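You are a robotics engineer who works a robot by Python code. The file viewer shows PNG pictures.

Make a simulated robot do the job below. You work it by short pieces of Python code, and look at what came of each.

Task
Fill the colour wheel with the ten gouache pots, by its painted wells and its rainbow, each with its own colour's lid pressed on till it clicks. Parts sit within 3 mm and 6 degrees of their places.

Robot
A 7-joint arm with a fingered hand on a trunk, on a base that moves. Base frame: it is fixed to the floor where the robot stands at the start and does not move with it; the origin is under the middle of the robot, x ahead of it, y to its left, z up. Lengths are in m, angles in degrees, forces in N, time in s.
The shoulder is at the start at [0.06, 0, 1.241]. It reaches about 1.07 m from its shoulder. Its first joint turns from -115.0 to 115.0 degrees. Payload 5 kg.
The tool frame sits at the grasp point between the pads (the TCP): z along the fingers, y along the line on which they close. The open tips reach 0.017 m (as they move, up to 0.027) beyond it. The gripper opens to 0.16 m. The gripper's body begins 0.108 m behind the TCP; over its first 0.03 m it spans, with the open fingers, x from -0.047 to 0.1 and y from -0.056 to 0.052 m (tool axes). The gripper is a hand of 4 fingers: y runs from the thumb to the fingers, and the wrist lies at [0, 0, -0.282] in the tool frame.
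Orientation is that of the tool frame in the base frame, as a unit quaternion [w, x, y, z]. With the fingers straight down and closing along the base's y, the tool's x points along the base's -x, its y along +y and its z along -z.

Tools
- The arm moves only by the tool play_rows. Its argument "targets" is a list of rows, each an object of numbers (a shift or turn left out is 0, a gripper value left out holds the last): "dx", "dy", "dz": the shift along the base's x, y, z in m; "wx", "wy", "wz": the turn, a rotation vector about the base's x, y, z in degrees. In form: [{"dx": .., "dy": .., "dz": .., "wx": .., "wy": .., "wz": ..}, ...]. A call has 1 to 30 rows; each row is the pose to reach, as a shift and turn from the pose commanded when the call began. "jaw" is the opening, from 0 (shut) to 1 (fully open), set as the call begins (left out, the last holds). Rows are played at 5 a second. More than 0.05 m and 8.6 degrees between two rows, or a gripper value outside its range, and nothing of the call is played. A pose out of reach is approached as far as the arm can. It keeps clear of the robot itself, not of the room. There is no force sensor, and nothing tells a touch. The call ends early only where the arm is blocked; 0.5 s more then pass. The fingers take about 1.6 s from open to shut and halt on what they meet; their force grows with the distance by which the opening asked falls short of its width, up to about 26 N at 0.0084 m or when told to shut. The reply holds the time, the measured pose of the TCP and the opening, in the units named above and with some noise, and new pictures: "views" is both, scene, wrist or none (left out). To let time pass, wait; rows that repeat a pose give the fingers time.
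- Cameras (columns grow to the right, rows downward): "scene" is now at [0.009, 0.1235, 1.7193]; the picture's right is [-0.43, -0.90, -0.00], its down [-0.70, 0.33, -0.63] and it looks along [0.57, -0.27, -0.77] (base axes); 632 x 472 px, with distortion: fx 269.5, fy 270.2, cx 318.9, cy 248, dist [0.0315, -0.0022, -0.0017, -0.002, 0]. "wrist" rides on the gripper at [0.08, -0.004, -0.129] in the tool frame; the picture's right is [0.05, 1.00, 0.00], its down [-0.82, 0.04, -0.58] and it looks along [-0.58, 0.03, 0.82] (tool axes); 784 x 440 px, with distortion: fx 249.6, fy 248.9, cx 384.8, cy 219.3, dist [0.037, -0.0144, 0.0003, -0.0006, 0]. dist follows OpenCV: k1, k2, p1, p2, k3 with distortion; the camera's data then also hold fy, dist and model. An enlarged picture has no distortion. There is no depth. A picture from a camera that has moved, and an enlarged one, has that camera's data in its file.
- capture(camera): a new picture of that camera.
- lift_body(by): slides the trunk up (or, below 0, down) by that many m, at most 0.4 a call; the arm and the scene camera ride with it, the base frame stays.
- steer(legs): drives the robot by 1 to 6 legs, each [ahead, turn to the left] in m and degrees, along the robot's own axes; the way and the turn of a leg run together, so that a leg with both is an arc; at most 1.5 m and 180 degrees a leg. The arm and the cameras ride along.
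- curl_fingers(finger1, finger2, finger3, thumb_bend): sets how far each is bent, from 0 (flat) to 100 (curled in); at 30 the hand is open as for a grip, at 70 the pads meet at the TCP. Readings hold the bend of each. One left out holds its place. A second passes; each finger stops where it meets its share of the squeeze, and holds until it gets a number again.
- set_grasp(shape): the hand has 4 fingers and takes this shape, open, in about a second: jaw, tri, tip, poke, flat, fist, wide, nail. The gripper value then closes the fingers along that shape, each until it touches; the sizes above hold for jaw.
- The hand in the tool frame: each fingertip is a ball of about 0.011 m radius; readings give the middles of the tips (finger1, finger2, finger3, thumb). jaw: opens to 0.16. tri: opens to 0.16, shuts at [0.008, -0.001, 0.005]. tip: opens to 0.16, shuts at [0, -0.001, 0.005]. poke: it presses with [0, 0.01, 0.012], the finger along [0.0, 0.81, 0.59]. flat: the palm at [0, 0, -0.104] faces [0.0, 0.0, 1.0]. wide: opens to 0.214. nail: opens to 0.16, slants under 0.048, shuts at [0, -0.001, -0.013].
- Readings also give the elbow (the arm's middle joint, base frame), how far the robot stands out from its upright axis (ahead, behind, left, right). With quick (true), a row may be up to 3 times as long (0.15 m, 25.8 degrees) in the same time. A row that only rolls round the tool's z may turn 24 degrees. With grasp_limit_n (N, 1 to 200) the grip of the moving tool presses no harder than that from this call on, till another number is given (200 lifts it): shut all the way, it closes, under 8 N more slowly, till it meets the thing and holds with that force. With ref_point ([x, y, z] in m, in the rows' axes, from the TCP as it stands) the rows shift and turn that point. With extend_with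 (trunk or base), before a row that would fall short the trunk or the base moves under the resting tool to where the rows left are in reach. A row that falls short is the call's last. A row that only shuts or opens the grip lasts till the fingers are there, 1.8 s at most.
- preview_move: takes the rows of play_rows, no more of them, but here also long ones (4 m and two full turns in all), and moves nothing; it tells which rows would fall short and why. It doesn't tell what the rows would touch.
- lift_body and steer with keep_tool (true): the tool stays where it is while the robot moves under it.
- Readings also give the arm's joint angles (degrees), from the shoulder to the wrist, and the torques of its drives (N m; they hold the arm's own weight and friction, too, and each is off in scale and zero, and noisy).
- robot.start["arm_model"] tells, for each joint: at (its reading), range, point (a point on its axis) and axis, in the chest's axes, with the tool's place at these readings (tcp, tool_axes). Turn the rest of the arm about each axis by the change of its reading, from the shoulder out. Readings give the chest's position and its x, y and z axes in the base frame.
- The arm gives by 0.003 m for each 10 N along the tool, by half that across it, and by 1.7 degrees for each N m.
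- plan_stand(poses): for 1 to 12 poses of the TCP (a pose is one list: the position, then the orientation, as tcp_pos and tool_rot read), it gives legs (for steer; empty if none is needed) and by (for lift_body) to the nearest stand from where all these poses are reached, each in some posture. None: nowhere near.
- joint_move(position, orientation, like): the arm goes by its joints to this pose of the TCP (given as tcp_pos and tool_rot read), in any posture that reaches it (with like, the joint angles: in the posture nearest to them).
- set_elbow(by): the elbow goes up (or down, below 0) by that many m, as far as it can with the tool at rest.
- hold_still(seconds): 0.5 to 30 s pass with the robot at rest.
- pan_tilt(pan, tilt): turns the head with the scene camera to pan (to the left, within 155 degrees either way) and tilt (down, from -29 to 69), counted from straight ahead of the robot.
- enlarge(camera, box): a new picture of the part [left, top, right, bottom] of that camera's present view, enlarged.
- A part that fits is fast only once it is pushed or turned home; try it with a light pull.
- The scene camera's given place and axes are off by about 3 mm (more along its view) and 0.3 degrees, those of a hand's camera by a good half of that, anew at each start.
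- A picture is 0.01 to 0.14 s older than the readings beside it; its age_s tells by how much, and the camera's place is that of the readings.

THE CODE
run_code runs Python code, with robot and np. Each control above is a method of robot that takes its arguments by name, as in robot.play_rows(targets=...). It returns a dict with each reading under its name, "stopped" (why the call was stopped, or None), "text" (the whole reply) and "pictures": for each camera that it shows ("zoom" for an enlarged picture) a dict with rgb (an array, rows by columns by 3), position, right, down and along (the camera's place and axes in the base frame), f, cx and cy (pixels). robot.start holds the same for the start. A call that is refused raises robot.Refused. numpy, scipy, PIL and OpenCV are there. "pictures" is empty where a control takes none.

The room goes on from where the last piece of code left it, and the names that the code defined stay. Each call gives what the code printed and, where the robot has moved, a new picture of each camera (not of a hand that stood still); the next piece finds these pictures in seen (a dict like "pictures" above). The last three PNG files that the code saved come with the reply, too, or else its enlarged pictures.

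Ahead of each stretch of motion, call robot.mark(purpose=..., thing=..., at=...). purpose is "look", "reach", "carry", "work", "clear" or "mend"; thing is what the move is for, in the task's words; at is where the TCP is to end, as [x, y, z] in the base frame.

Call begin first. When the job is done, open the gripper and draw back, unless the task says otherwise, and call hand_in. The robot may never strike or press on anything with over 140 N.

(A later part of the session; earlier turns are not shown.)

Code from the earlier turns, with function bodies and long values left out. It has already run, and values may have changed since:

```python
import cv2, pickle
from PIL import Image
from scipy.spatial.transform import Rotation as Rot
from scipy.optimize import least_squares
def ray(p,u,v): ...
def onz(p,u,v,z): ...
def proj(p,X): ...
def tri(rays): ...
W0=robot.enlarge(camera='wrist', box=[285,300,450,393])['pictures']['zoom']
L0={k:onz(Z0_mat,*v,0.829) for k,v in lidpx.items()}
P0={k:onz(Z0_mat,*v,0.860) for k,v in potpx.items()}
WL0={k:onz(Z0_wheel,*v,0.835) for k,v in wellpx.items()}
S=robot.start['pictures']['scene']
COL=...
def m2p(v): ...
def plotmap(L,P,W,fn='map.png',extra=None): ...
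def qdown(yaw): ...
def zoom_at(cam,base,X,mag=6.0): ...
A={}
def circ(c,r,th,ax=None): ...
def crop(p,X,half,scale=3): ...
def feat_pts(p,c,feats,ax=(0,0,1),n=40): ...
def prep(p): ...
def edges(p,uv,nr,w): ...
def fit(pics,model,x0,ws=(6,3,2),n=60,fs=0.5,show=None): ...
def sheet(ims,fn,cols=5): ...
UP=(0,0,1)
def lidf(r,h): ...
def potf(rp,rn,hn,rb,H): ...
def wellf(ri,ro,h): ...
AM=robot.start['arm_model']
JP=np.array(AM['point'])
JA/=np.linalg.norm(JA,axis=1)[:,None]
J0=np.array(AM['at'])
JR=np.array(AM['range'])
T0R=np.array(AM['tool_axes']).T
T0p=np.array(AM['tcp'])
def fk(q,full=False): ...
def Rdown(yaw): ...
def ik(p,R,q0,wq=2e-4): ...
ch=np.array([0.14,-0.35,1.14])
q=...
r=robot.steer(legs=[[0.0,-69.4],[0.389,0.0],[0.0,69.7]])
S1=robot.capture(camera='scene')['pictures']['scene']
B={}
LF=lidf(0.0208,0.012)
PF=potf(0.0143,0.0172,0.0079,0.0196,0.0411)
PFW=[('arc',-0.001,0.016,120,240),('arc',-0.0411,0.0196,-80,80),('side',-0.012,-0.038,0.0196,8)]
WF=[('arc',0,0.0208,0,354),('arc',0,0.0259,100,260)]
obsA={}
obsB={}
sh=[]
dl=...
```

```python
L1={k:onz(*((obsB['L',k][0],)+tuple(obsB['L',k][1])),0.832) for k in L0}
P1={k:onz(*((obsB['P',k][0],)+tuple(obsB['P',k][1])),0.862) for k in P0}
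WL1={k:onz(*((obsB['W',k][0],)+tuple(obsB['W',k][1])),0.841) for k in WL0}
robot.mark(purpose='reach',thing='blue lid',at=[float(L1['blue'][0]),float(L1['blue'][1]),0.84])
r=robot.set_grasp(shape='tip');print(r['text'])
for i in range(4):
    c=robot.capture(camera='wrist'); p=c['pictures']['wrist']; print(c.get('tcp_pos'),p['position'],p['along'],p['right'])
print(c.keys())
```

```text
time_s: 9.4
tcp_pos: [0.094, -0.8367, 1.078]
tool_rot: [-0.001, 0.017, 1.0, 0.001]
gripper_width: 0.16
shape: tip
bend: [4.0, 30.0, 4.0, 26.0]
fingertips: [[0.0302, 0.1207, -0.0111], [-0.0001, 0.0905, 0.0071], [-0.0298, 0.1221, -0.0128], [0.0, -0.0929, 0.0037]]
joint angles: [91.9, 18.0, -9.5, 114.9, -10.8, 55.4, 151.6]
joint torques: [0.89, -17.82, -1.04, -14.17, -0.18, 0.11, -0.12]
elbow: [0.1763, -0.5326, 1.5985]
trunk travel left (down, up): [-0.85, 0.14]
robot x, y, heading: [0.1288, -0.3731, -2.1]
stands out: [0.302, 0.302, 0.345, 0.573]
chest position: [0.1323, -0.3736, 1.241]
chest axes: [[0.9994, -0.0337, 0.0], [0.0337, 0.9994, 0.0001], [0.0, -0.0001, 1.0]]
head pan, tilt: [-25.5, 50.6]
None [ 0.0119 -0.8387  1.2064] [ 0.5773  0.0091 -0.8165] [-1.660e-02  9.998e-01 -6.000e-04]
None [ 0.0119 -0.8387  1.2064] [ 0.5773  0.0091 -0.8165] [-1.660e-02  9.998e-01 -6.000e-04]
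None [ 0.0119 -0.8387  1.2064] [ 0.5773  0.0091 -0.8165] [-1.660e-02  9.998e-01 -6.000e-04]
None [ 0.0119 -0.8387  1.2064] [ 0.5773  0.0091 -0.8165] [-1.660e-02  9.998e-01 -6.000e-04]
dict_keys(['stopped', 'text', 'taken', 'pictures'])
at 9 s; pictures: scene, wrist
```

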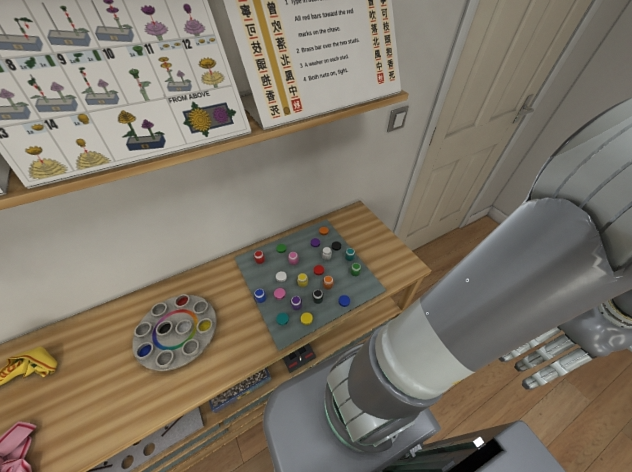

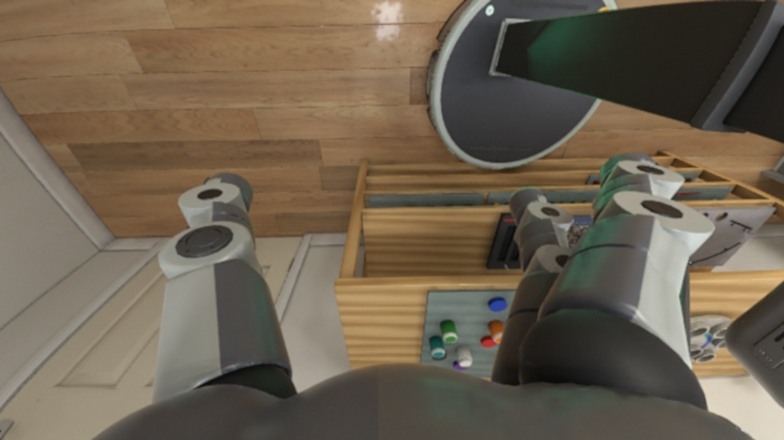

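```python
def hand_spheres():
    out=[]
    def cap(a,b,r0,r1,n=6):
        for t in np.linspace(0,1,n): out.append([*(np.array(a)*(1-t)+np.array(b)*t),r0+(r1-r0)*t])
    cap((0,.037,.014),(0,.062,-.035),.011,.015);cap((0,-.039,.012),(0,-.066,-.035),.011,.016)
    for s in (1,-1): cap((s*.03,.122,-.012),(s*.03,.085,-.06),.012,.015)
    return np.array(out)
HS=hand_spheres()
def clear(tcp,yaw,obst):
    Pw=HS[:,:3]@Rdown(yaw).T+tcp; best=9
    for (x,y,zt,r) in obst:
        dh=np.maximum(np.hypot(Pw[:,0]-x,Pw[:,1]-y)-r,0);dv=np.maximum(Pw[:,2]-zt,0)
        best=min(best,(np.hypot(dh,dv)-HS[:,3]).min())
    return best
def wallclear(tcp,yaw):
    pts=np.array([[.1,.03,0],[.1,-.03,0],[.05,.135,0],[-.05,.135,0],[.02,-.085,0],[-.02,-.085,0],[-.05,-.056,0],[.05,-.056,0]])@Rdown(yaw).T+tcp
    return (0.975-0.04*(pts[:,1]+0.912)-pts[:,0]).min()
ZM=0.82
CH=np.array([0.1322,-0.3736,1.241]);CR=Rot.from_euler('z',-1.9,degrees=True).as_matrix()
def ikw(p,R,q0,dz=0): return ik(CR.T@(np.array(p)-CH-[0,0,dz]),CR.T@R,np.array(q0,float))
qg=[0,40,0,100,0,70,100]
for dz in (0,-0.1):
  for nm,X in [('L '+k,L1[k]) for k in ('orange','green','black','blue','yellow')]+[('P red',P1['red'])]+[('W '+k,WL1[k]) for k in ('pink','purple','green')]:
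    for z in (0.846,0.92):
        q,e=ikw([X[0],X[1],z],Rdown(140),qg,dz); pts=fk(q,1)[2]@CR.T+CH+[0,0,dz]
        print(dz,nm,z,q.round(0),round(e,4),'elbow',pts[3].round(2),'j5',pts[4].round(2))
yaws=np.arange(60,271,15)
print('      ',yaws)
for k in L1:
    ob=[(*L1[j][:2],ZM+.012,.021) for j in L1 if j!=k]+[(*P1[j][:2],ZM+.042,.02) for j in P1]
    print('%-7s'%k,np.array([min(clear([*L1[k][:2],ZM+.026],y,ob),wallclear([*L1[k][:2],0],y)) for y in yaws]).__mul__(1000).round().astype(int))
```

```text
0 L orange 0.846 [ 20.  75.  -0.  47. -18.  68.  89.] 0.0 elbow [ 0.55 -0.52  1.3 ] j5 [ 0.67 -0.57  1.27]
0 L orange 0.92 [ 20.  68.  -0.  51. -20.  73.  87.] 0.0 elbow [ 0.54 -0.52  1.35] j5 [ 0.66 -0.56  1.33]
0 L green 0.846 [  4.  65.  -0.  68. -14.  55. 110.] 0.0 elbow [ 0.56 -0.41  1.37] j5 [ 0.68 -0.42  1.31]
0 L green 0.92 [  4.  58.  -0.  71. -16.  60. 108.] 0.0 elbow [ 0.54 -0.41  1.41] j5 [ 0.66 -0.42  1.37]
0 L black 0.846 [ 24.  61.  -0.  78. -12.  48.  91.] 0.0 elbow [ 0.51 -0.53  1.4 ] j5 [ 0.61 -0.58  1.33]
0 L black 0.92 [ 24.  53.  -0.  80. -14.  55.  89.] 0.0 elbow [ 0.49 -0.52  1.44] j5 [ 0.6  -0.57  1.38]
0 L blue 0.846 [ 26.  41.  -0. 130.  -2.  11.  98.] 0.0 elbow [ 0.44 -0.51  1.51] j5 [ 0.49 -0.54  1.39]
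0 L blue 0.92 [ 26.  29.  -0. 133.  -5.  22.  96.] 0.0 elbow [ 0.39 -0.48  1.56] j5 [ 0.46 -0.52  1.46]
0 L yellow 0.846 [  2.  39.  -1. 137.   7.   5. 116.] 0.0 elbow [ 0.47 -0.39  1.52] j5 [ 0.51 -0.4   1.39]
0 L yellow 0.92 [  2.  26.  -0. 140.  -3.  17. 121.] 0.0 elbow [ 0.4  -0.39  1.57] j5 [ 0.46 -0.4   1.46]
0 P red 0.846 [ -5.  63.  -0.  73. -13.  52. 119.] 0.0 elbow [ 0.55 -0.36  1.38] j5 [ 0.67 -0.35  1.32]
0 P red 0.92 [ -5.  56.  -0.  75. -15.  58. 117.] 0.0 elbow [ 0.53 -0.36  1.43] j5 [ 0.65 -0.35  1.38]
0 W pink 0.846 [-37.  75.  -0.  47. -18.  68. 146.] 0.0 elbow [ 0.51 -0.16  1.3 ] j5 [ 0.61 -0.08  1.27]
0 W pink 0.92 [-37.  67.  -0.  51. -20.  73. 144.] 0.0 elbow [ 0.5  -0.16  1.35] j5 [ 0.6  -0.09  1.33]
0 W purple 0.846 [-43.  73.  -0.  51. -18.  66. 153.] 0.0 elbow [ 0.48 -0.13  1.31] j5 [ 0.58 -0.04  1.28]
0 W purple 0.92 [-43.  66.  -0.  54. -19.  71. 151.] 0.0 elbow [ 0.47 -0.13  1.36] j5 [ 0.57 -0.05  1.33]
0 W green 0.846 [-42.  51.  -1. 101.  -7.  33. 161.] 0.0 elbow [ 0.44 -0.17  1.46] j5 [ 0.51 -0.11  1.36]
0 W green 0.92 [-42.  42.  -0. 103. -10.  40. 159.] 0.0 elbow [ 0.41 -0.19  1.5 ] j5 [ 0.49 -0.12  1.42]
-0.1 L orange 0.846 [ 20.  65.  -0.  51. -21.  75.  87.] 0.0 elbow [ 0.53 -0.51  1.27] j5 [ 0.65 -0.56  1.25]
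-0.1 L orange 0.92 [ 20.  60.  -0.  50. -24.  83.  84.] 0.0 elbow [ 0.52 -0.51  1.3 ] j5 [ 0.64 -0.56  1.29]
-0.1 L green 0.846 [  4.  55.  -0.  71. -17.  63. 107.] 0.0 elbow [ 0.53 -0.41  1.33] j5 [ 0.66 -0.42  1.29]
-0.1 L green 0.92 [  4.  49.  -0.  70. -19.  71. 104.] 0.0 elbow [ 0.51 -0.41  1.36] j5 [ 0.64 -0.42  1.33]
-0.1 L black 0.846 [ 24.  51.  -0.  80. -15.  57.  88.] 0.0 elbow [ 0.48 -0.52  1.36] j5 [ 0.59 -0.57  1.3 ]
-0.1 L black 0.92 [ 24.  45.  -0.  79. -18.  66.  86.] 0.0 elbow [ 0.46 -0.51  1.39] j5 [ 0.57 -0.56  1.35]
-0.1 L blue 0.846 [ 26.  25.  -0. 133.  -6.  26.  95.] 0.0 elbow [ 0.37 -0.47  1.48] j5 [ 0.44 -0.51  1.37]
-0.1 L blue 0.92 [ 26.  14.  -0. 132. -10.  39.  92.] 0.0 elbow [ 0.31 -0.44  1.51] j5 [ 0.4  -0.49  1.42]
-0.1 L yellow 0.846 [  2.  21.  -0. 140.  -5.  22. 120.] 0.0 elbow [ 0.37 -0.39  1.49] j5 [ 0.45 -0.39  1.38]
-0.1 L yellow 0.92 [  2.   9.  -0. 139.  -9.  36. 116.] 0.0 elbow [ 0.29 -0.38  1.52] j5 [ 0.39 -0.39  1.43]
-0.1 P red 0.846 [ -5.  53.  -0.  75. -16.  60. 116.] 0.0 elbow [ 0.52 -0.36  1.34] j5 [ 0.65 -0.35  1.29]
-0.1 P red 0.92 [ -5.  47.  -0.  75. -19.  68. 114.] 0.0 elbow [ 0.5  -0.36  1.38] j5 [ 0.63 -0.35  1.34]
-0.1 W pink 0.846 [-37.  65.  -0.  51. -21.  75. 144.] 0.0 elbow [ 0.49 -0.17  1.27] j5 [ 0.6  -0.09  1.25]
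-0.1 W pink 0.92 [-37.  60.  -0.  50. -24.  83. 141.] 0.0 elbow [ 0.48 -0.17  1.3 ] j5 [ 0.59 -0.1   1.29]
-0.1 W purple 0.846 [-43.  64.  -0.  54. -20.  73. 150.] 0.0 elbow [ 0.47 -0.14  1.28] j5 [ 0.57 -0.05  1.25]
-0.1 W purple 0.92 [-43.  58.  -0.  53. -23.  81. 148.] 0.0 elbow [ 0.46 -0.15  1.31] j5 [ 0.56 -0.06  1.3 ]
-0.1 W green 0.846 [-42.  39.  -0. 103. -11.  43. 158.] 0.0 elbow [ 0.4  -0.2   1.42] j5 [ 0.49 -0.13  1.34]
-0.1 W green 0.92 [-42.  32.  -0. 103. -14.  53. 156.] 0.0 elbow [ 0.37 -0.22  1.45] j5 [ 0.47 -0.15  1.39]
       [ 60  75  90 105 120 135 150 165 180 195 210 225 240 255 270]
orange  [-11 -12  -7   2   4  -1 -12 -15 -12 -15 -18 -39 -52 -55 -48]
purple  [ 13   5  -1  -1   5   6  15  19  19  11   7   2 -10 -13  -6]
green   [  4   0   1  -2   2  -3 -14 -18 -14 -17 -20 -41 -54 -57 -50]
black   [  7  -7  -2  -7  -2   8  18   7  -7 -14 -14  -8   7   7  -5]
red     [ -4 -12 -10  -5   6 -11   6 -11  -2 -11  -2  -3   4  -7 -14]
white   [  5 -12   0 -12  -2   1  -2   6  10  -2   3  -3   3   6 -12]
pink    [  4   6   8  -2  -5 -11 -12 -14 -12  -7  -2   9   5   7   6]
blue    [ 29  14   3   0   6   8   6  12  25   0 -12  -4 -12   3  -4]
teal    [ 10  25  28  25  24  16  13  -3  -3 -12 -12  -2  11   8 -12]
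yellow  [  7  -7 -14 -14  -9   6  11  12  14   0   1   0  -3  -6 -13]
at 9 s; pictures: none, as the robot has not moved
```

```python
K=list(COL); YW=np.arange(70,271,5)
def az(X): return np.degrees(np.arctan2(X[1]+0.3755,X[0]-0.192))
def tables(L1,P1,WL1):
    T={}
    for k in K:
        for t,X,z in (('L',L1[k],ZM+.026),('P',P1[k],ZM+.059),('W',WL1[k],ZM+.064)):
            M=np.zeros((10,len(YW)))
            for j,kk in enumerate(K):
                if t=='L': ob=[(*P1[kk][:2],ZM+.042,.02)]+([(*L1[kk][:2],ZM+.012,.021)] if kk!=k else [])
                elif t=='P': ob=[(*P1[kk][:2],ZM+.042,.02)] if kk!=k else []
                else: ob=[(*WL1[kk][:2],ZM+.052,.021)] if kk!=k else []
                M[j]=[clear(np.array([X[0],X[1],z]),y,ob) if ob else 1 for y in YW]
            base=np.array([min(wallclear(np.array([X[0],X[1],0]),y)-0.01, 1 if y>=98+az(X) else -1) for y in YW])
            T[t,k]=(M,base)
    return T
TB=tables(L1,P1,WL1)
def pen(c): return np.where(c<0.012,((0.012-c)*1000)**2*1.5,0)
DY=np.abs(YW[:,None]-YW[None,:])
def cyc(done,k):
    rem=[j for j in range(10) if not done>>j&1]; dn=[j for j in range(10) if done>>j&1]
    cs=[]
    for t in 'LPW':
        M,b=TB[t,K[k]]; idx=rem if t!='W' else dn
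        cs.append(np.minimum(b,M[idx].min(0)) if idx else b)
    return cs
def plan(done0=0,yaw0=90,first=None):
    best={done0:(np.abs(YW-yaw0)*0.5,[[] for _ in YW])}
    for n in range(bin(done0).count('1'),10):
        nb={}
        for done,(c0,paths) in best.items():
            for k in range(10):
                if done>>k&1 or (first and done==done0 and K[k] not in first): continue
                cs=cyc(done,k); c=c0; bk=[]
                for s in cs:
                    m=c[:,None]+0.5*DY; bk.append(m.argmin(0)); c=m.min(0)+pen(s)
                d=done|1<<k
                if d not in nb: nb[d]=(np.full(len(YW),1e18),[None]*len(YW))
                for w in np.nonzero(c<nb[d][0])[0]:
                    p_=bk[2][w];l_=bk[1][p_];o=bk[0][l_]
                    nb[d][0][w]=c[w]; nb[d][1][w]=paths[o]+[(K[k],int(YW[l_]),int(YW[p_]),int(YW[w]),*[int(round(min(99,s[i]*1000))) for s,i in zip(cs,(l_,p_,w))])]
        best=nb
    c,paths=best[1023]; return c.min(),paths[c.argmin()]
for fs in (None,['blue'],['teal']):
    c,pl=plan(first=fs); print(c)
    for x in pl: print(x)
```

```text
1018.0083639210646
('green', 125, 125, 140, -5, 29, 99)
('teal', 140, 140, 145, 14, 23, 16)
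('black', 140, 140, 140, 17, 21, 12)
('red', 130, 125, 130, 15, 3, 48)
('orange', 125, 125, 165, -3, 29, 14)
('yellow', 165, 165, 165, 15, 52, 33)
('blue', 165, 165, 165, 77, 18, 12)
('pink', 165, 165, 205, 26, 19, 12)
('white', 200, 200, 200, 53, 99, 11)
('purple', 195, 195, 195, 17, 99, 12)
1036.195835126624
('blue', 130, 130, 145, 11, 17, 99)
('yellow', 145, 145, 145, 12, 21, 99)
('black', 145, 145, 145, 18, 19, 12)
('pink', 150, 135, 135, 12, 21, 24)
('green', 125, 125, 140, -5, 29, 46)
('red', 130, 125, 130, 15, 3, 12)
('orange', 125, 125, 165, -3, 95, 14)
('purple', 165, 165, 195, 16, 99, 12)
('white', 195, 195, 200, 52, 43, 11)
('teal', 200, 200, 205, 99, 99, 12)
1033.0083639210648
('teal', 110, 110, 145, 25, 20, 99)
('green', 125, 125, 140, -5, 58, 18)
('black', 140, 140, 140, 17, 21, 12)
('red', 130, 125, 130, 15, 3, 48)
('orange', 125, 125, 165, -3, 29, 14)
('yellow', 165, 165, 165, 15, 52, 33)
('blue', 165, 165, 165, 77, 18, 12)
('pink', 165, 165, 205, 26, 19, 12)
('white', 200, 200, 200, 53, 99, 11)
('purple', 195, 195, 195, 17, 99, 12)
at 9 s; pictures: none, as the robot has not moved
```

```python
from scipy.spatial.transform import Slerp
def q2R(q): return Rot.from_quat([q[1],q[2],q[3],q[0]]).as_matrix()
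ST={}
def upd(r):
    ST['r']=r;ST['p']=np.array(r['tcp_pos'],float);ST['R']=q2R(r['tool_rot']);ST['tips']=np.array(r['fingertips'])
def brief(r):
    print('t',r['time_s'],'tcp',r['tcp_pos'],'cmd-meas',((ST['cp']-ST['p'])*1000).round(1),'rot',Rot.from_matrix(ST['cR']@ST['R'].T).as_rotvec(degrees=True).round(2),'w',r['gripper_width'],'tips',r['fingertips'][1],r['fingertips'][3],'q',r['joint angles'],'stop',r['stopped'])
def path_rows(way,R1=None,v=0.04,wmax=7.0,acc=0.014,blend=0.02,rs=(0,1),vend=None):
    """smooth polyline from the commanded pose through way; the turn is spread over the part rs of its length"""
    p0=ST['cp'];R0=ST['cR'];R1=R0 if R1 is None else R1
    W=[p0]+[np.array(w,float) for w in way]; pts=[W[0]]
    for i in range(1,len(W)-1):
        a,b,c=W[i-1],W[i],W[i+1];la=np.linalg.norm(a-b);lc=np.linalg.norm(c-b)
        bl=blend[i-1] if hasattr(blend,'__len__') else blend
        ba,bc=bl if hasattr(bl,'__len__') else (bl,bl)
        s=b+(a-b)/la*min(ba,la*(0.5 if i>1 else 0.9));e=b+(c-b)/lc*min(bc,lc*(0.5 if i<len(W)-2 else 0.9))
        for t in np.linspace(0,1,20): pts.append((1-t)**2*s+2*t*(1-t)*b+t*t*e)
    pts.append(W[-1]);pts=np.array(pts)
    d=np.r_[0,np.cumsum(np.linalg.norm(np.diff(pts,axis=0),axis=1))];Lt=max(d[-1],1e-6)
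    rv=Rot.from_matrix(R1@R0.T).as_rotvec(degrees=True);ang=np.linalg.norm(rv)
    s=np.linspace(0,Lt,600);Pp=np.stack([np.interp(s,d,pts[:,k]) for k in range(3)],1);ds=s[1]
    u=np.clip((s/Lt-rs[0])/(rs[1]-rs[0]),0,1);fr=0.5*u+0.5*u*u*(3-2*u)
    vm=np.minimum(v,wmax/np.maximum(np.gradient(fr,s)*ang,1e-9))
    tg=np.gradient(Pp,s,axis=0);kap=np.linalg.norm(np.gradient(tg,s,axis=0),axis=1)
    if Lt>0.01: vm=np.minimum(vm,np.sqrt(acc/np.maximum(kap,1e-6)).clip(0.006,None))
    if vend: vm=np.where(Lt-s<vend[0],np.minimum(vm,vend[1]),vm)
    vm[0]=vm[-1]=0
    for i in range(1,600): vm[i]=min(vm[i],np.sqrt(vm[i-1]**2+2*acc*ds))
    for i in range(598,-1,-1): vm[i]=min(vm[i],np.sqrt(vm[i+1]**2+2*acc*ds))
    t=np.r_[0,np.cumsum(2*ds/(vm[1:]+vm[:-1]))];n=max(1,int(np.ceil(t[-1])))
    si=np.interp(np.arange(1,n+1)/n*t[-1],t,s);rows=[]
    for x in si:
        q=np.array([np.interp(x,s,Pp[:,k]) for k in range(3)])-p0;w=rv*np.interp(x,s,fr)
        rows.append(dict(dx=float(q[0]),dy=float(q[1]),dz=float(q[2]),wx=float(w[0]),wy=float(w[1]),wz=float(w[2])))
    return rows,W[-1],R1
LOG=[]
def go(way,R1=None,jaw=None,lim=None,quiet=False,**kw):
    rows,p1,R1=path_rows(way,R1,**kw); assert len(rows)<=30,len(rows)
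    a=dict(targets=rows)
    if jaw is not None: a['jaw']=float(jaw)
    if lim is not None: a['grasp_limit_n']=lim
    r=robot.play_rows(**a); upd(r); ST['cp']=np.array(p1,float);ST['cR']=R1; LOG.append(r)
    if not quiet: brief(r)
    if r['stopped']: print(r['text']); raise RuntimeError('stopped: '+str(r['stopped']))
    return r
r=robot.lift_body(by=-0.15);upd(r);ST['cp']=ST['p'].copy();ST['cR']=ST['R'].copy();print(r['text'])
rows,_,_=path_rows([[0.40,-0.70,0.93],[L1['blue'][0],L1['blue'][1],0.91]],Rdown(130),blend=0.15,wmax=7.5)
print(len(rows));print(robot.preview_move(targets=rows)['text'])
```

```text
time_s: 11.8
tcp_pos: [0.0937, -0.8383, 0.9292]
tool_rot: [-0.001, 0.017, 1.0, 0.001]
gripper_width: 0.16
shape: tip
bend: [0.0, 30.0, 0.0, 30.0]
fingertips: [[0.03, 0.1243, -0.0147], [-0.0001, 0.0905, 0.0062], [-0.0306, 0.1253, -0.015], [0.0, -0.0929, 0.0037]]
joint angles: [92.1, 18.0, -9.2, 114.8, -10.9, 55.4, 151.8]
joint torques: [0.87, -16.94, -0.99, -13.93, -0.11, -0.01, -0.06]
elbow: [0.173, -0.5295, 1.4474]
trunk travel left (down, up): [-0.7, 0.29]
robot x, y, heading: [0.1288, -0.3731, -2.1]
stands out: [0.302, 0.302, 0.345, 0.573]
chest position: [0.134, -0.3736, 1.0925]
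chest axes: [[0.9994, -0.0336, 0.0], [0.0336, 0.9994, 0.0002], [0.0, -0.0002, 1.0]]
head pan, tilt: [-25.5, 50.6]
21
every row is in reach
fingertips at the last pose, as now bent (base frame): [[0.454, -0.658, 0.924], [0.461, -0.612, 0.903], [0.415, -0.612, 0.924], [0.601, -0.494, 0.906]]
at 12 s; pictures: scene, wrist
```

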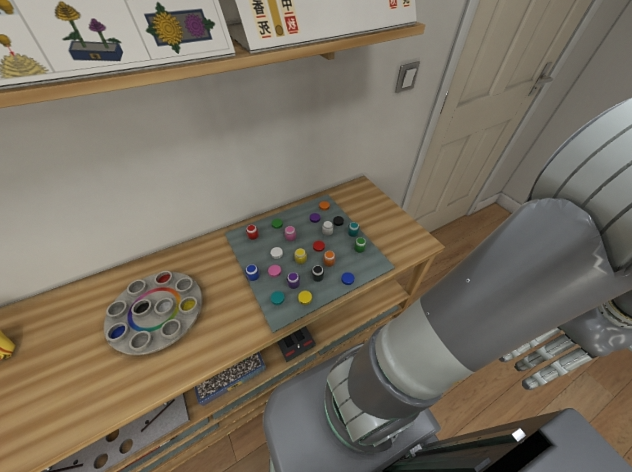

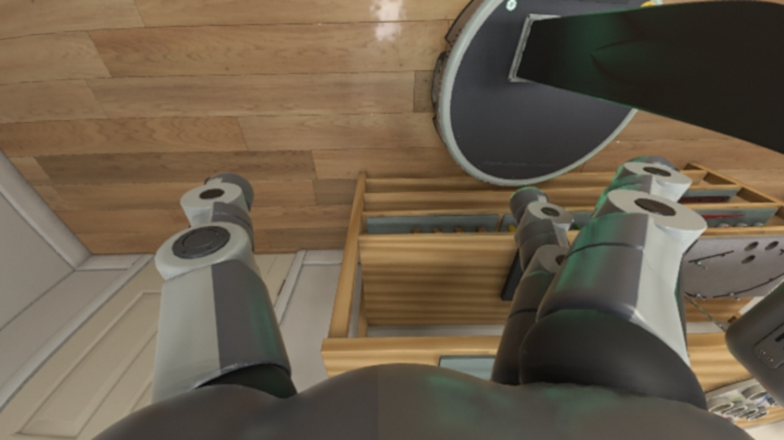

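```python
S2=robot.capture(camera='scene')['pictures']['scene']
C={}
for k in L0: C['L',k]=zoom_at('scene',S2,L1[k])
for k in P0: C['P',k]=zoom_at('scene',S2,P1[k]-[0,0,0.02])
for k in P0: C['W',k]=zoom_at('scene',S2,WL1[k])
robot.mark(purpose='reach',thing='blue lid',at=[float(L1['blue'][0]),float(L1['blue'][1]),0.91])
r=go([[0.40,-0.70,0.93],[L1['blue'][0],L1['blue'][1],0.91]],Rdown(130),jaw=0.33,blend=0.15,wmax=7.5)
print(r['text'])
```

```text
t 16.4 tcp [0.5324, -0.5533, 0.909] cmd-meas [-2.1 -2.4  1. ] rot [-0.1   0.05  0.16] w 0.0543 tips [0.0003, 0.0373, 0.0066] [-0.0002, -0.0404, 0.0038] q [52.7, 10.2, 28.5, 131.0, -19.6, 46.8, 107.1] stop None
time_s: 16.4
tcp_pos: [0.5324, -0.5533, 0.909]
tool_rot: [-0.001, 0.906, -0.424, 0.0]
gripper_width: 0.0543
shape: tip
bend: [1.0, 57.0, 1.0, 56.0]
fingertips: [[0.03, 0.1243, -0.0147], [0.0003, 0.0373, 0.0066], [-0.0306, 0.1253, -0.015], [-0.0002, -0.0404, 0.0038]]
joint angles: [52.7, 10.2, 28.5, 131.0, -19.6, 46.8, 107.1]
joint torques: [1.27, -12.9, 1.26, -12.16, -0.19, -0.22, -0.06]
elbow: [0.2659, -0.4491, 1.4674]
joints allow a turn about the tool's z of: [70.0, -310.0]
trunk travel left (down, up): [-0.7, 0.29]
robot x, y, heading: [0.1288, -0.3731, -2.1]
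stands out: [0.487, 0.302, 0.345, 0.345]
chest position: [0.134, -0.3739, 1.09]
chest axes: [[0.9994, -0.0336, -0.0001], [0.0336, 0.9994, -0.0001], [0.0001, 0.0001, 1.0]]
head pan, tilt: [-25.5, 50.6]
at 16 s; pictures: scene, wrist, 094_zoom.png, 095_zoom.png, 096_zoom.png
```

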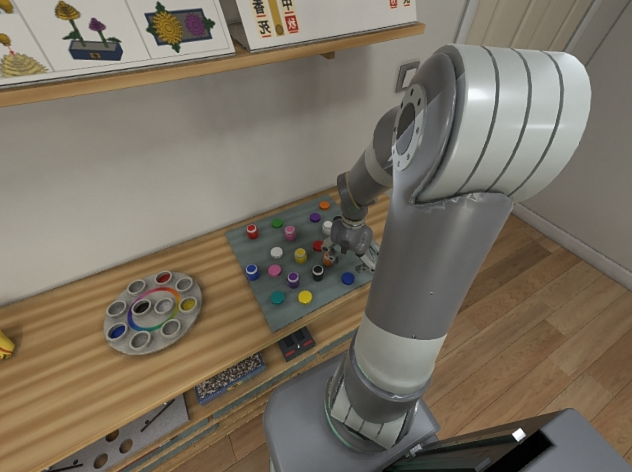

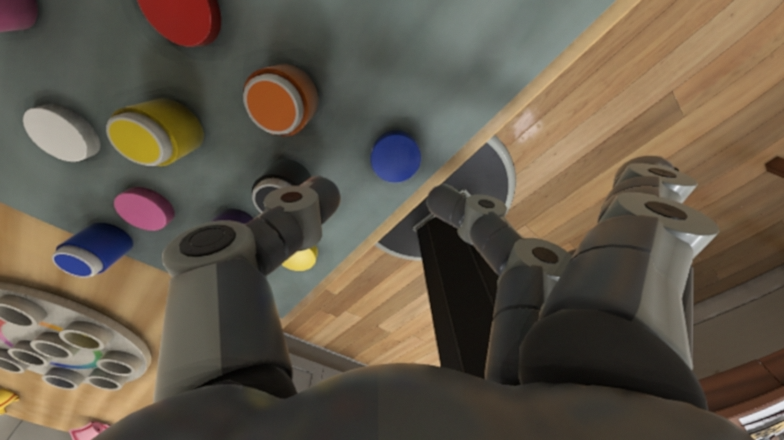

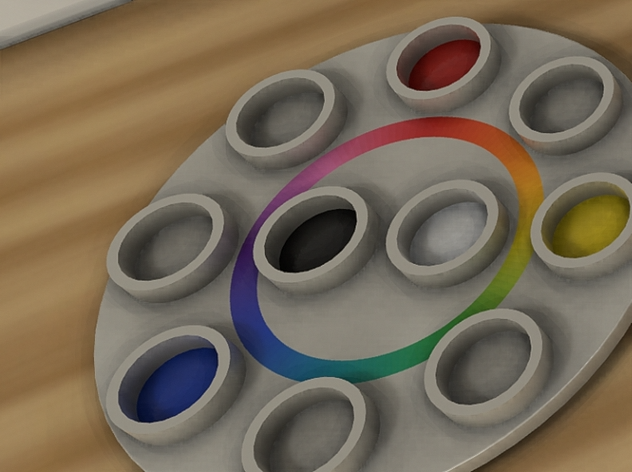

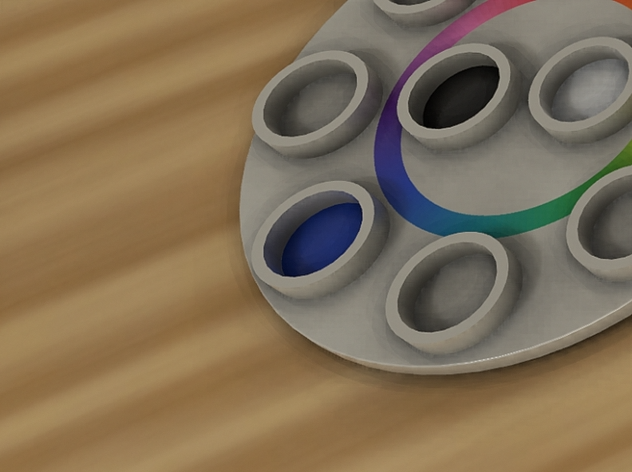

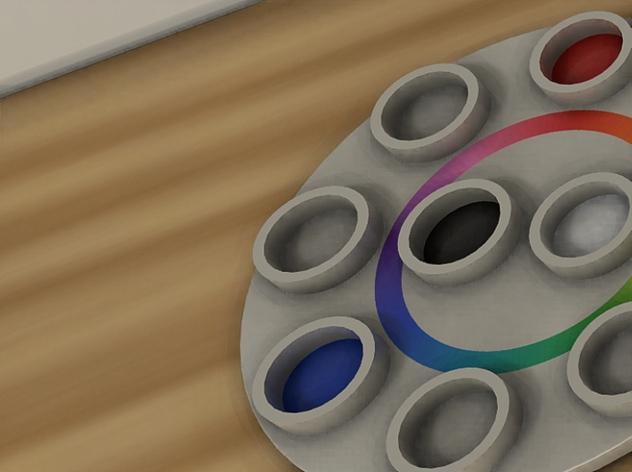

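```python
Wp=robot.capture(camera='wrist')['pictures']['wrist']
Rc=np.array([Wp['right'],Wp['down'],Wp['along']]).T
print('cam in tool',ST['R'].T@(Wp['position']-ST['p']),(ST['R'].T@Rc).T.round(4))
Zf=robot.enlarge(camera='wrist',box=[150,110,600,362])['pictures']['zoom']
def draw_tool_grid(p,xp=0.0):
    im=p['rgb'].copy()
    for y in np.arange(-0.12,0.131,0.01):
        pts=proj(p,np.array([[xp,y,z] for z in np.linspace(-0.08,0.02,11)])@ST['R'].T+ST['p']); cv2.polylines(im,[np.int32(pts*16)],False,(255,0,0) if abs(round(y*100))%5==0 else (0,200,0),1,cv2.LINE_AA,4)
    for z in np.arange(-0.08,0.021,0.01):
        pts=proj(p,np.array([[xp,y,z] for y in np.linspace(-0.12,0.13,11)])@ST['R'].T+ST['p']); cv2.polylines(im,[np.int32(pts*16)],False,(255,0,0) if abs(round(z*100))%5==0 else (0,200,0),1,cv2.LINE_AA,4)
    return im
# rectified view of the plane x=0 of the tool
def rect(p,xp,sc=6000):
    yy,zz=np.meshgrid(np.arange(-0.12,0.12,1/sc),np.arange(-0.08,0.03,1/sc))
    X=np.stack([np.full(yy.size,xp),yy.ravel(),zz.ravel()],1)@ST['R'].T+ST['p']
    uv=proj(p,X).reshape(*yy.shape,2).astype(np.float32); im=cv2.remap(p['rgb'],uv[...,0],uv[...,1],cv2.INTER_CUBIC)
    for y in np.arange(-12,13): cv2.line(im,(int((y/100+.12)*sc),0),(int((y/100+.12)*sc),im.shape[0]),(255,0,0) if y%5==0 else (0,160,0),1)
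    for z in np.arange(-8,4): cv2.line(im,(0,int((z/100+.08)*sc)),(im.shape[1],int((z/100+.08)*sc)),(255,0,0) if z%5==0 else (0,160,0),1)
    return im
Image.fromarray(rect(Zf,0.0)).save('a.png')
Image.fromarray(Zf['rgb']).save('b.png')
Zs=robot.enlarge(camera='scene',box=[305,210,410,289])['pictures']['zoom'];Image.fromarray(Zs['rgb']).save('c.png')
```

```text
cam in tool [ 0.07889139 -0.00282076 -0.12866201] [[ 0.0519  0.9986 -0.001 ]
 [-0.8162  0.0418 -0.5763]
 [-0.5755  0.0306  0.8172]]
at 16 s; pictures: a.png, b.png, c.png
```

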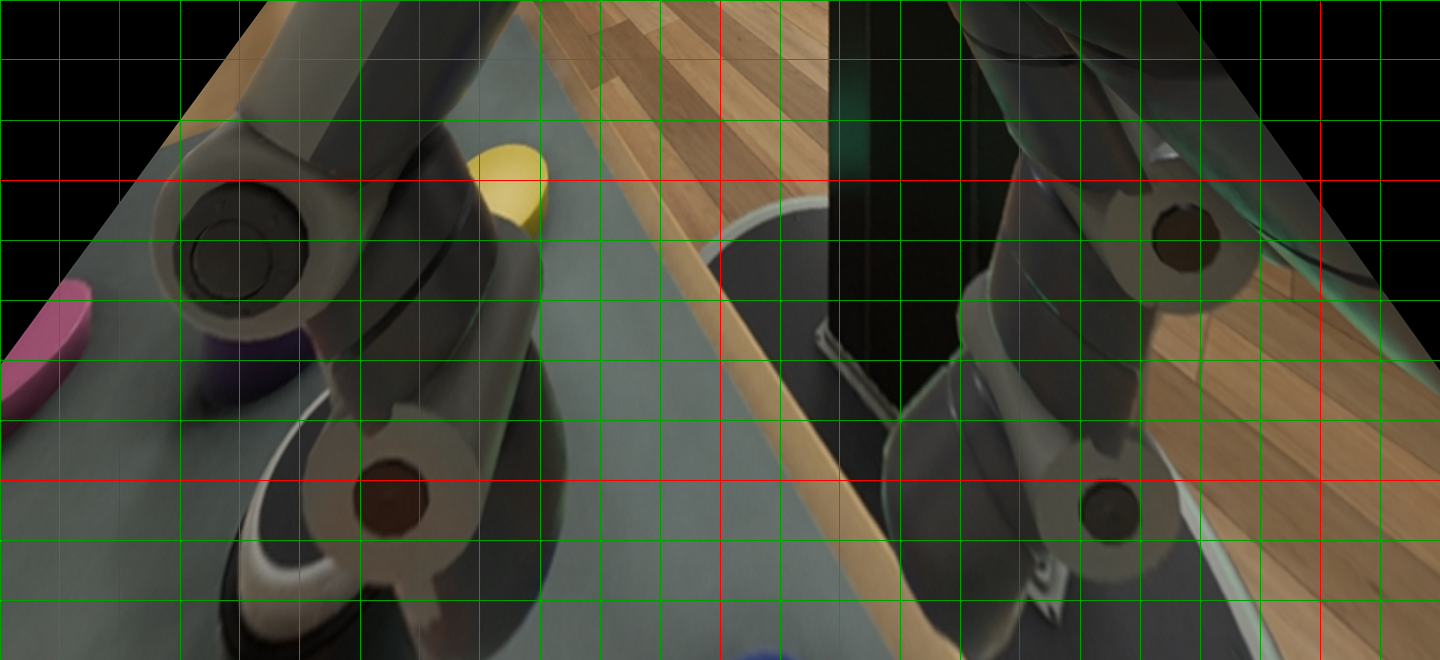

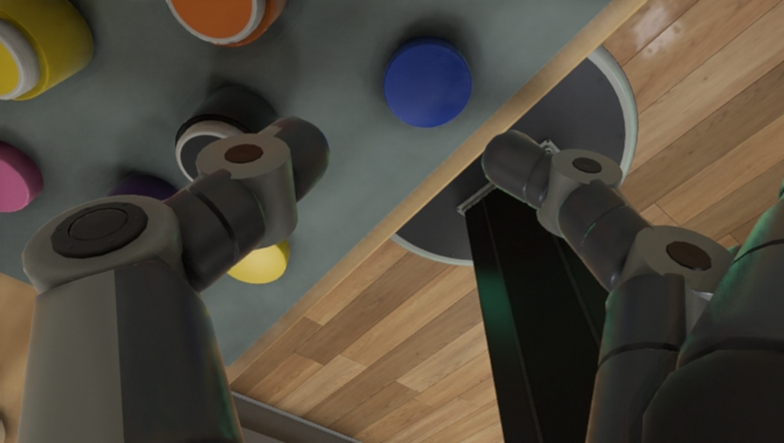

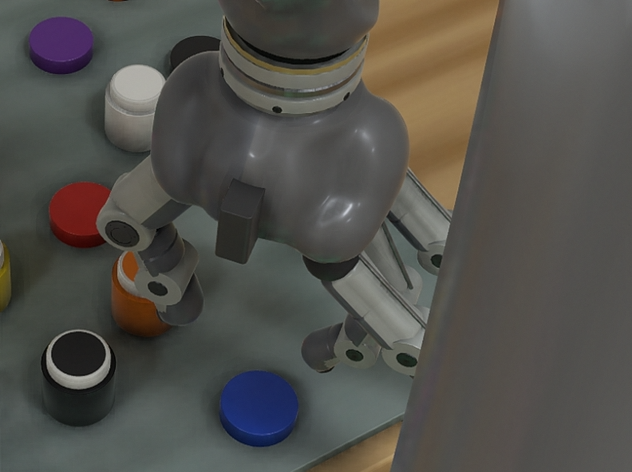

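```python
DIM=dict(lr=0.0208,lh=0.012,pp=0.0143,pn=0.0172,hn=0.0079,pr=0.0196,pH=0.0411,wi=0.0208,wo=0.0259)
def feats(t,k):
    d=DIM
    if t=='L': return lidf(d['lr'],d['lh'])
    if t=='W': return [('arc',0,d['wi'],0,354),('arc',0,d['wo'],100,260)]
    if k=='white': return [('arc',-0.001,0.016,120,240),('arc',-d['pH'],d['pr'],-80,80),('side',-0.012,-0.038,d['pr'],8)]
    return [('arc',0,d['pp'],0,354),('arc',-d['hn'],d['pn'],-70,70)]
def zoom_obj(cam,base,c,r=0.027,h=0.015,pad=1.15):
    H,W=base['rgb'].shape[:2];th=np.linspace(0,2*np.pi,24)
    uv=proj(base,np.vstack([circ(c,r,th),circ(np.array(c)-[0,0,h],r,th)]));lo=uv.min(0);hi=uv.max(0);m=(lo+hi)/2
    w=max((hi-lo)[0]*pad,(hi-lo)[1]*pad*W/H,W/6)/2;w=min(w,W/2);hh=w*H/W
    u=min(max(m[0],w),W-w);v=min(max(m[1],hh),H-hh)
    return robot.enlarge(camera=cam,box=[int(round(u-w)),int(round(v-hh)),int(round(u+w)),int(round(v+hh))])['pictures']['zoom']
MAP={}
for k in K: MAP['L',k]=L1[k].copy();MAP['P',k]=P1[k].copy();MAP['W',k]=WL1[k].copy()
def fit_bearing(p,t,k,c0,ws=(16,8,4,2),show=None,free=True):
    F=feats(t,k)
    x,e,f=fit([p],lambda x,i:((x[0],x[1],c0[2]),F,UP),c0[:2],ws=ws)
    x=np.r_[x,c0[2]]
    if free: x,e,f=fit([p],lambda x,i:(x,F,UP),x,ws=(4,2,2),show=show)
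    elif show is not None: fit([p],lambda y,i:((y[0],y[1],c0[2]),F,UP),x[:2],ws=(2,),show=show)
    return x,e,f
WZ={};sh=[]
for key in [('L','blue'),('P','orange'),('P','yellow'),('L','white'),('L','pink'),('P','blue'),('L','red')]:
    t,k=key;p=zoom_obj('wrist',Wp,MAP[key],h=0.042 if t=='P' else 0.012);WZ[key]=p
    x,e,f=fit_bearing(p,t,k,MAP[key],ws=(30,16,8,4),show=sh);print(key,round(p['f']),x.round(4),((x-MAP[key])*1000).round(1),round(e,2),round(f,2))
sheet(sh,'f.png',4)
```

```text
('L', 'blue') 1465 [ 0.5238 -0.5595  0.8377] [-6.6 -3.8  5.7] 0.21 0.95
('P', 'orange') 1024 [ 0.6165 -0.5392  0.868 ] [-4.2 -3.4  6. ] 0.96 0.53
('P', 'yellow') 1096 [ 0.6681 -0.4589  0.8704] [-7.2 -5.   8.4] 0.46 0.73
('L', 'white') 1294 [ 0.7307 -0.3942  0.8395] [-6.3 -4.7  7.5] 0.19 0.91
('L', 'pink') 1536 [ 0.6622 -0.3601  0.8395] [-5.8 -4.9  7.5] 0.16 0.95
('P', 'blue') 1426 [ 0.6784 -0.2959  0.8721] [-7.3 -8.6 10.1] 0.14 0.95
('L', 'red') 848 [ 0.6893 -0.5393  0.8388] [-6.6 -4.5  6.8] 0.15 1.0
at 16 s; pictures: f.png
```

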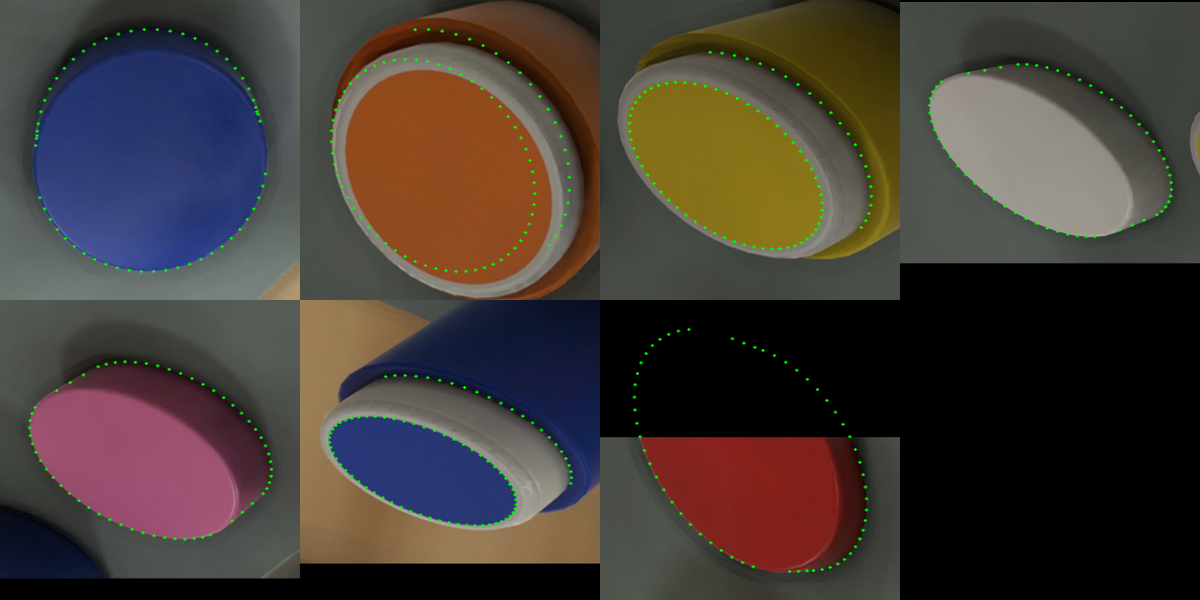

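```python
from scipy.sparse import lil_matrix
VIEWS=[]  # dict(cam,pos,R,obs={key:(xcam,sig_bearing,use_range)})
def camR(p):
    R=np.array([p['right'],p['down'],p['along']],float).T; U,_,Vt=np.linalg.svd(R); return U@Vt
def add_view(cam,name,obs):
    p=next(iter(obs.values()))[0]
    v=dict(cam=cam,name=name,pos=np.array(p['position'],float),R=camR(p),obs={})
    for key,(p,x) in obs.items():
        Rr=np.array([p['right'],p['down'],p['along']],float)
        v['obs'][key]=(Rr@(x-v['pos']),p['f'])
    VIEWS[:]=[w for w in VIEWS if w['name']!=name]+[v]; return v
sh=[];o={}
for key,p in WZ.items():
    x,e,f=fit_bearing(p,*key,MAP[key]+[-.0062,-.0042,.007],ws=(10,6,4),show=sh);print(key,x.round(4),round(e,2),round(f,2));o[key]=(p,x)
add_view('wrist','w1',o)
o={}
for key,uv in {('L','blue'):(250,154),('L','yellow'):(526,163),('L','teal'):(650,203),('P','green'):(65,291),('P','orange'):(285,294),('P','black'):(392,265),('P','purple'):(535,278)}.items():
    x,e,f=fit_bearing(W0,*key,onz(W0,*uv,0.837 if key[0]=='L' else 0.867),ws=(3,2),show=sh,free=False);o[key]=(W0,x);print(key,x.round(4),round(e,2),round(f,2))
add_view('wrist','w0',o)
sheet([cv2.resize(s,(200,200),interpolation=cv2.INTER_AREA) for s in sh],'f.png',7)
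for nm,V,O in (('s0',A,obsA),('s1',B,obsB),('s2',C,None)):
    o={};bad=[]
    for key in MAP:
        t,k=key;z={'L':.836,'P':.866,'W':.845}[t]
        p=V[key] if key in V else V['W']
        c0=onz(O[key][0],*O[key][1],z) if O else onz(obsB[key][0],*obsB[key][1],z)
        x,e,f=fit_bearing(p,t,k,c0,ws=(2,2) if O else (5,3,2),free=False)
        if e<0.4 and f>0.85: o[key]=(p,x)
        else: bad.append((key,round(e,2),round(f,2)))
    add_view('scene',nm,o);print(nm,bad)
```

```text
('L', 'blue') [ 0.5242 -0.5598  0.8386] 0.21 0.95
('P', 'orange') [ 0.6134 -0.5407  0.8714] 0.17 0.72
('P', 'yellow') [ 0.6673 -0.4607  0.8722] 0.21 0.74
('L', 'white') [ 0.7305 -0.3945  0.8397] 0.3 0.88
('L', 'pink') [ 0.6622 -0.3603  0.8396] 0.23 0.9
('P', 'blue') [ 0.6784 -0.2962  0.8723] 0.16 0.95
('L', 'red') [ 0.6892 -0.5393  0.8389] 0.22 1.0
('L', 'blue') [ 0.527  -0.5611  0.837 ] 0.26 1.0
('L', 'yellow') [ 0.5282 -0.4071  0.837 ] 0.08 1.0
('L', 'teal') [ 0.566  -0.3315  0.837 ] 0.1 1.0
('P', 'green') [ 0.6204 -0.6675  0.867 ] 0.16 1.0
('P', 'orange') [ 0.6173 -0.5413  0.867 ] 0.31 1.0
('P', 'black') [ 0.582 -0.479  0.867] 0.26 1.0
('P', 'purple') [ 0.5935 -0.3978  0.867 ] 0.24 1.0
s0 []
s1 [(('W', 'red'), 0.42, 0.99), (('W', 'orange'), 0.46, 1.0), (('W', 'yellow'), 0.43, 1.0), (('W', 'green'), 0.44, 1.0), (('W', 'blue'), 0.41, 0.96), (('W', 'pink'), 0.4, 1.0), (('W', 'black'), 0.41, 1.0), (('W', 'white'), 0.43, 0.96)]
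s2 [(('W', 'red'), 0.4, 1.0), (('W', 'orange'), 0.42, 1.0), (('W', 'green'), 0.45, 1.0), (('W', 'teal'), 0.46, 1.0), (('W', 'blue'), 0.46, 0.98), (('W', 'black'), 0.41, 0.99), (('W', 'white'), 0.43, 0.94)]
at 16 s; pictures: f.png
```

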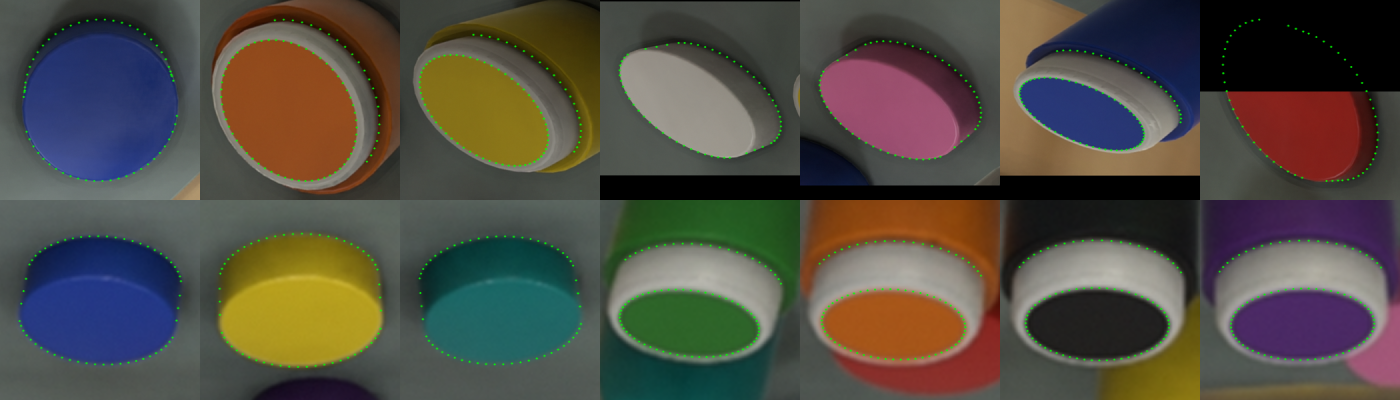

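```python
KEYS=list(MAP)
CAL={}
def bundle(sv=0.0007,sr=0.05,verbose=True):
    nK=len(KEYS);nV=len(VIEWS);ki={k:i for i,k in enumerate(KEYS)}
    # x: xy of parts, zL,zP,zW, sL,sP,sW, scene mount(6), wrist mount(6), views(6 each)
    o=2*nK;x0=np.zeros(o+18+6*nV)
    x0[:o]=np.array([MAP[k][:2] for k in KEYS]).ravel();x0[o:o+3]=[MAP['L','red'][2],MAP['P','red'][2],MAP['W','red'][2]]
    ti={'L':0,'P':1,'W':2}
    pre=[]
    for v in VIEWS:
        ks=list(v['obs']);xc=np.array([v['obs'][k][0] for k in ks]);rg=np.linalg.norm(xc,axis=1);d=xc/rg[:,None]
        e1=np.cross(d,[0,1.,0]);e1/=np.linalg.norm(e1,axis=1)[:,None];e2=np.cross(d,e1)
        sb=np.array([np.hypot(0.15/v['obs'][k][1],0.00008/r_)*(3 if k==('P','white') else 1) for k,r_ in zip(ks,rg)])
        sg=np.where((rg<0.4)&(v['cam']=='wrist'),0.003*np.maximum(1,rg/0.2),1e3)*np.array([5 if k==('P','white') else 1 for k in ks])
        pre.append((np.array([ki[k] for k in ks]),np.array([ti[k[0]] for k in ks]),rg,e1,e2,sb,sg))
    def pose(x,i):
        v=VIEWS[i];m=x[o+6:o+12] if v['cam']=='scene' else x[o+12:o+18];n=x[o+18+6*i:o+24+6*i]
        return v['pos']+v['R']@m[:3]+n[:3],Rot.from_rotvec(n[3:]).as_matrix()@v['R']@Rot.from_rotvec(m[3:]).as_matrix()
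    def res(x,split=False):
        XY=x[:o].reshape(-1,2);out=[]
        for i,(ii,tt,rg,e1,e2,sb,sg) in enumerate(pre):
            c,R=pose(x,i);Xc=(np.c_[XY[ii],x[o+tt]]-c)@R;r_=np.linalg.norm(Xc,axis=1);d=Xc/r_[:,None]
            rr=np.r_[(d*e1).sum(1)/sb,(d*e2).sum(1)/sb,(r_/rg-1-x[o+3+tt])/sg]
            out.append(np.sign(rr)*np.sqrt(2*4*(np.sqrt(1+rr*rr/4)-1)) if not split else rr)
        if split: return out
        out+=[x[o+3:o+6]/0.02,x[o+6:o+12]/np.r_[.003,.003,.005,[np.radians(.3)]*3],x[o+12:o+18]/np.r_[.0018,.0018,.003,[np.radians(.18)]*3],(x[o+18:].reshape(-1,6)/np.r_[[sv]*3,[np.radians(sr)]*3]).ravel()]
        return np.concatenate(out)
    s=least_squares(res,x0,x_scale=1e-3,method='lm');x=s.x;sd=np.sqrt(np.diag(np.linalg.inv(s.jac.T@s.jac)))
    for k in KEYS: MAP[k]=np.r_[x[2*ki[k]:2*ki[k]+2],x[o+ti[k[0]]]]
    CAL.update(scene=x[o+6:o+12],wrist=x[o+12:o+18],s=dict(zip('LPW',x[o+3:o+6])))
    for i,v in enumerate(VIEWS): v['fit']=pose(x,i);v['n']=x[o+18+6*i:o+24+6*i]
    if verbose:
        print('z',x[o:o+3].round(4),'sd',sd[o:o+3].round(4),'scale',x[o+3:o+6].round(4),sd[o+3:o+6].round(4),'xy sd',sd[:2].round(4))
        for nm,a in (('scene',o+6),('wrist',o+12)): print(nm,(x[a:a+3]*1000).round(1),np.degrees(x[a+3:a+6]).round(2),'sd',(sd[a:a+3]*1000).round(1),np.degrees(sd[a+3:a+6]).round(2))
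        for v,rr in zip(VIEWS,res(x,True)): print(v['name'],len(v['obs']),'rms',np.sqrt((rr**2).mean()).round(2),'max',np.abs(rr).max().round(1),(v['n'][:3]*1000).round(1),np.degrees(v['n'][3:]).round(2))
bundle()
print(MAP['L','blue'],MAP['P','blue'],MAP['W','blue'])
```

```text
z [0.8389 0.8693 0.8489] sd [0.0021 0.0021 0.0022] scale [-0.0043  0.0084 -0.    ] [0.0028 0.003  0.02  ] xy sd [0.0011 0.001 ]
scene [ 2.  -0.8 -1.4] [-0.04  0.32  0.14] sd [1.3 1.6 2.1] [0.06 0.08 0.09]
wrist [-0.5 -0.1  0.8] [-0.08  0.16  0.12] sd [0.9 1.4 1.8] [0.06 0.07 0.09]
w1 7 rms 0.36 max 0.7 [0.1 0.1 0.1] [-0.03  0.02 -0.03]
w0 7 rms 0.44 max 1.2 [-0.   0.  -0.2] [-0.02 -0.01  0.02]
s0 30 rms 0.37 max 1.7 [-0.2  0.1 -0.4] [-0.01 -0.   -0.01]
s1 22 rms 0.4 max 1.1 [ 0.3 -0.4  0.2] [0.02 0.01 0.01]
s2 23 rms 0.38 max 1.0 [-0.2  0.3  0.3] [-0.01 -0.   -0.01]
[ 0.5238159  -0.55961868  0.8389221 ] [ 0.67881835 -0.29324001  0.86931656] [0.66384778 0.09234757 0.84886594]
at 16 s; pictures: none, as the robot has not moved
```

```python
def corr(p,cam='wrist'):
    m=CAL[cam];R=camR(p);q=dict(p);R2=R@Rot.from_rotvec(m[3:]).as_matrix()
    q['position']=np.array(p['position'])+R@m[:3];q['right'],q['down'],q['along']=R2.T;return q
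def sphere_outline(p,c,r,n=60):
    o=np.array(p['position']);d=c-o;D=np.linalg.norm(d);d/=D;th=np.linspace(0,2*np.pi,n,endpoint=False)
    return proj(p,circ(o+d*(D-r*r/D),r*np.sqrt(1-r*r/D/D),th,d))
ims=[]
for i,rad in ((3,0.013),(1,0.011)):
    c=ST['p']+ST['R']@ST['tips'][i]
    p=zoom_obj('wrist',Wp,c,r=0.02,h=0.0);im=p['rgb'].copy()
    im=(255*(im/255.)**0.6).astype(np.uint8)
    for pp,col in ((p,(255,0,0)),(corr(p),(0,255,0))):
        for q in sphere_outline(pp,c,rad): cv2.circle(im,tuple(np.int32(q*16)),16,col,-1,cv2.LINE_AA,4)
    ims.append(im)
Image.fromarray(np.hstack(ims)).save('f.png')
```

```text
at 16 s; pictures: f.png
```

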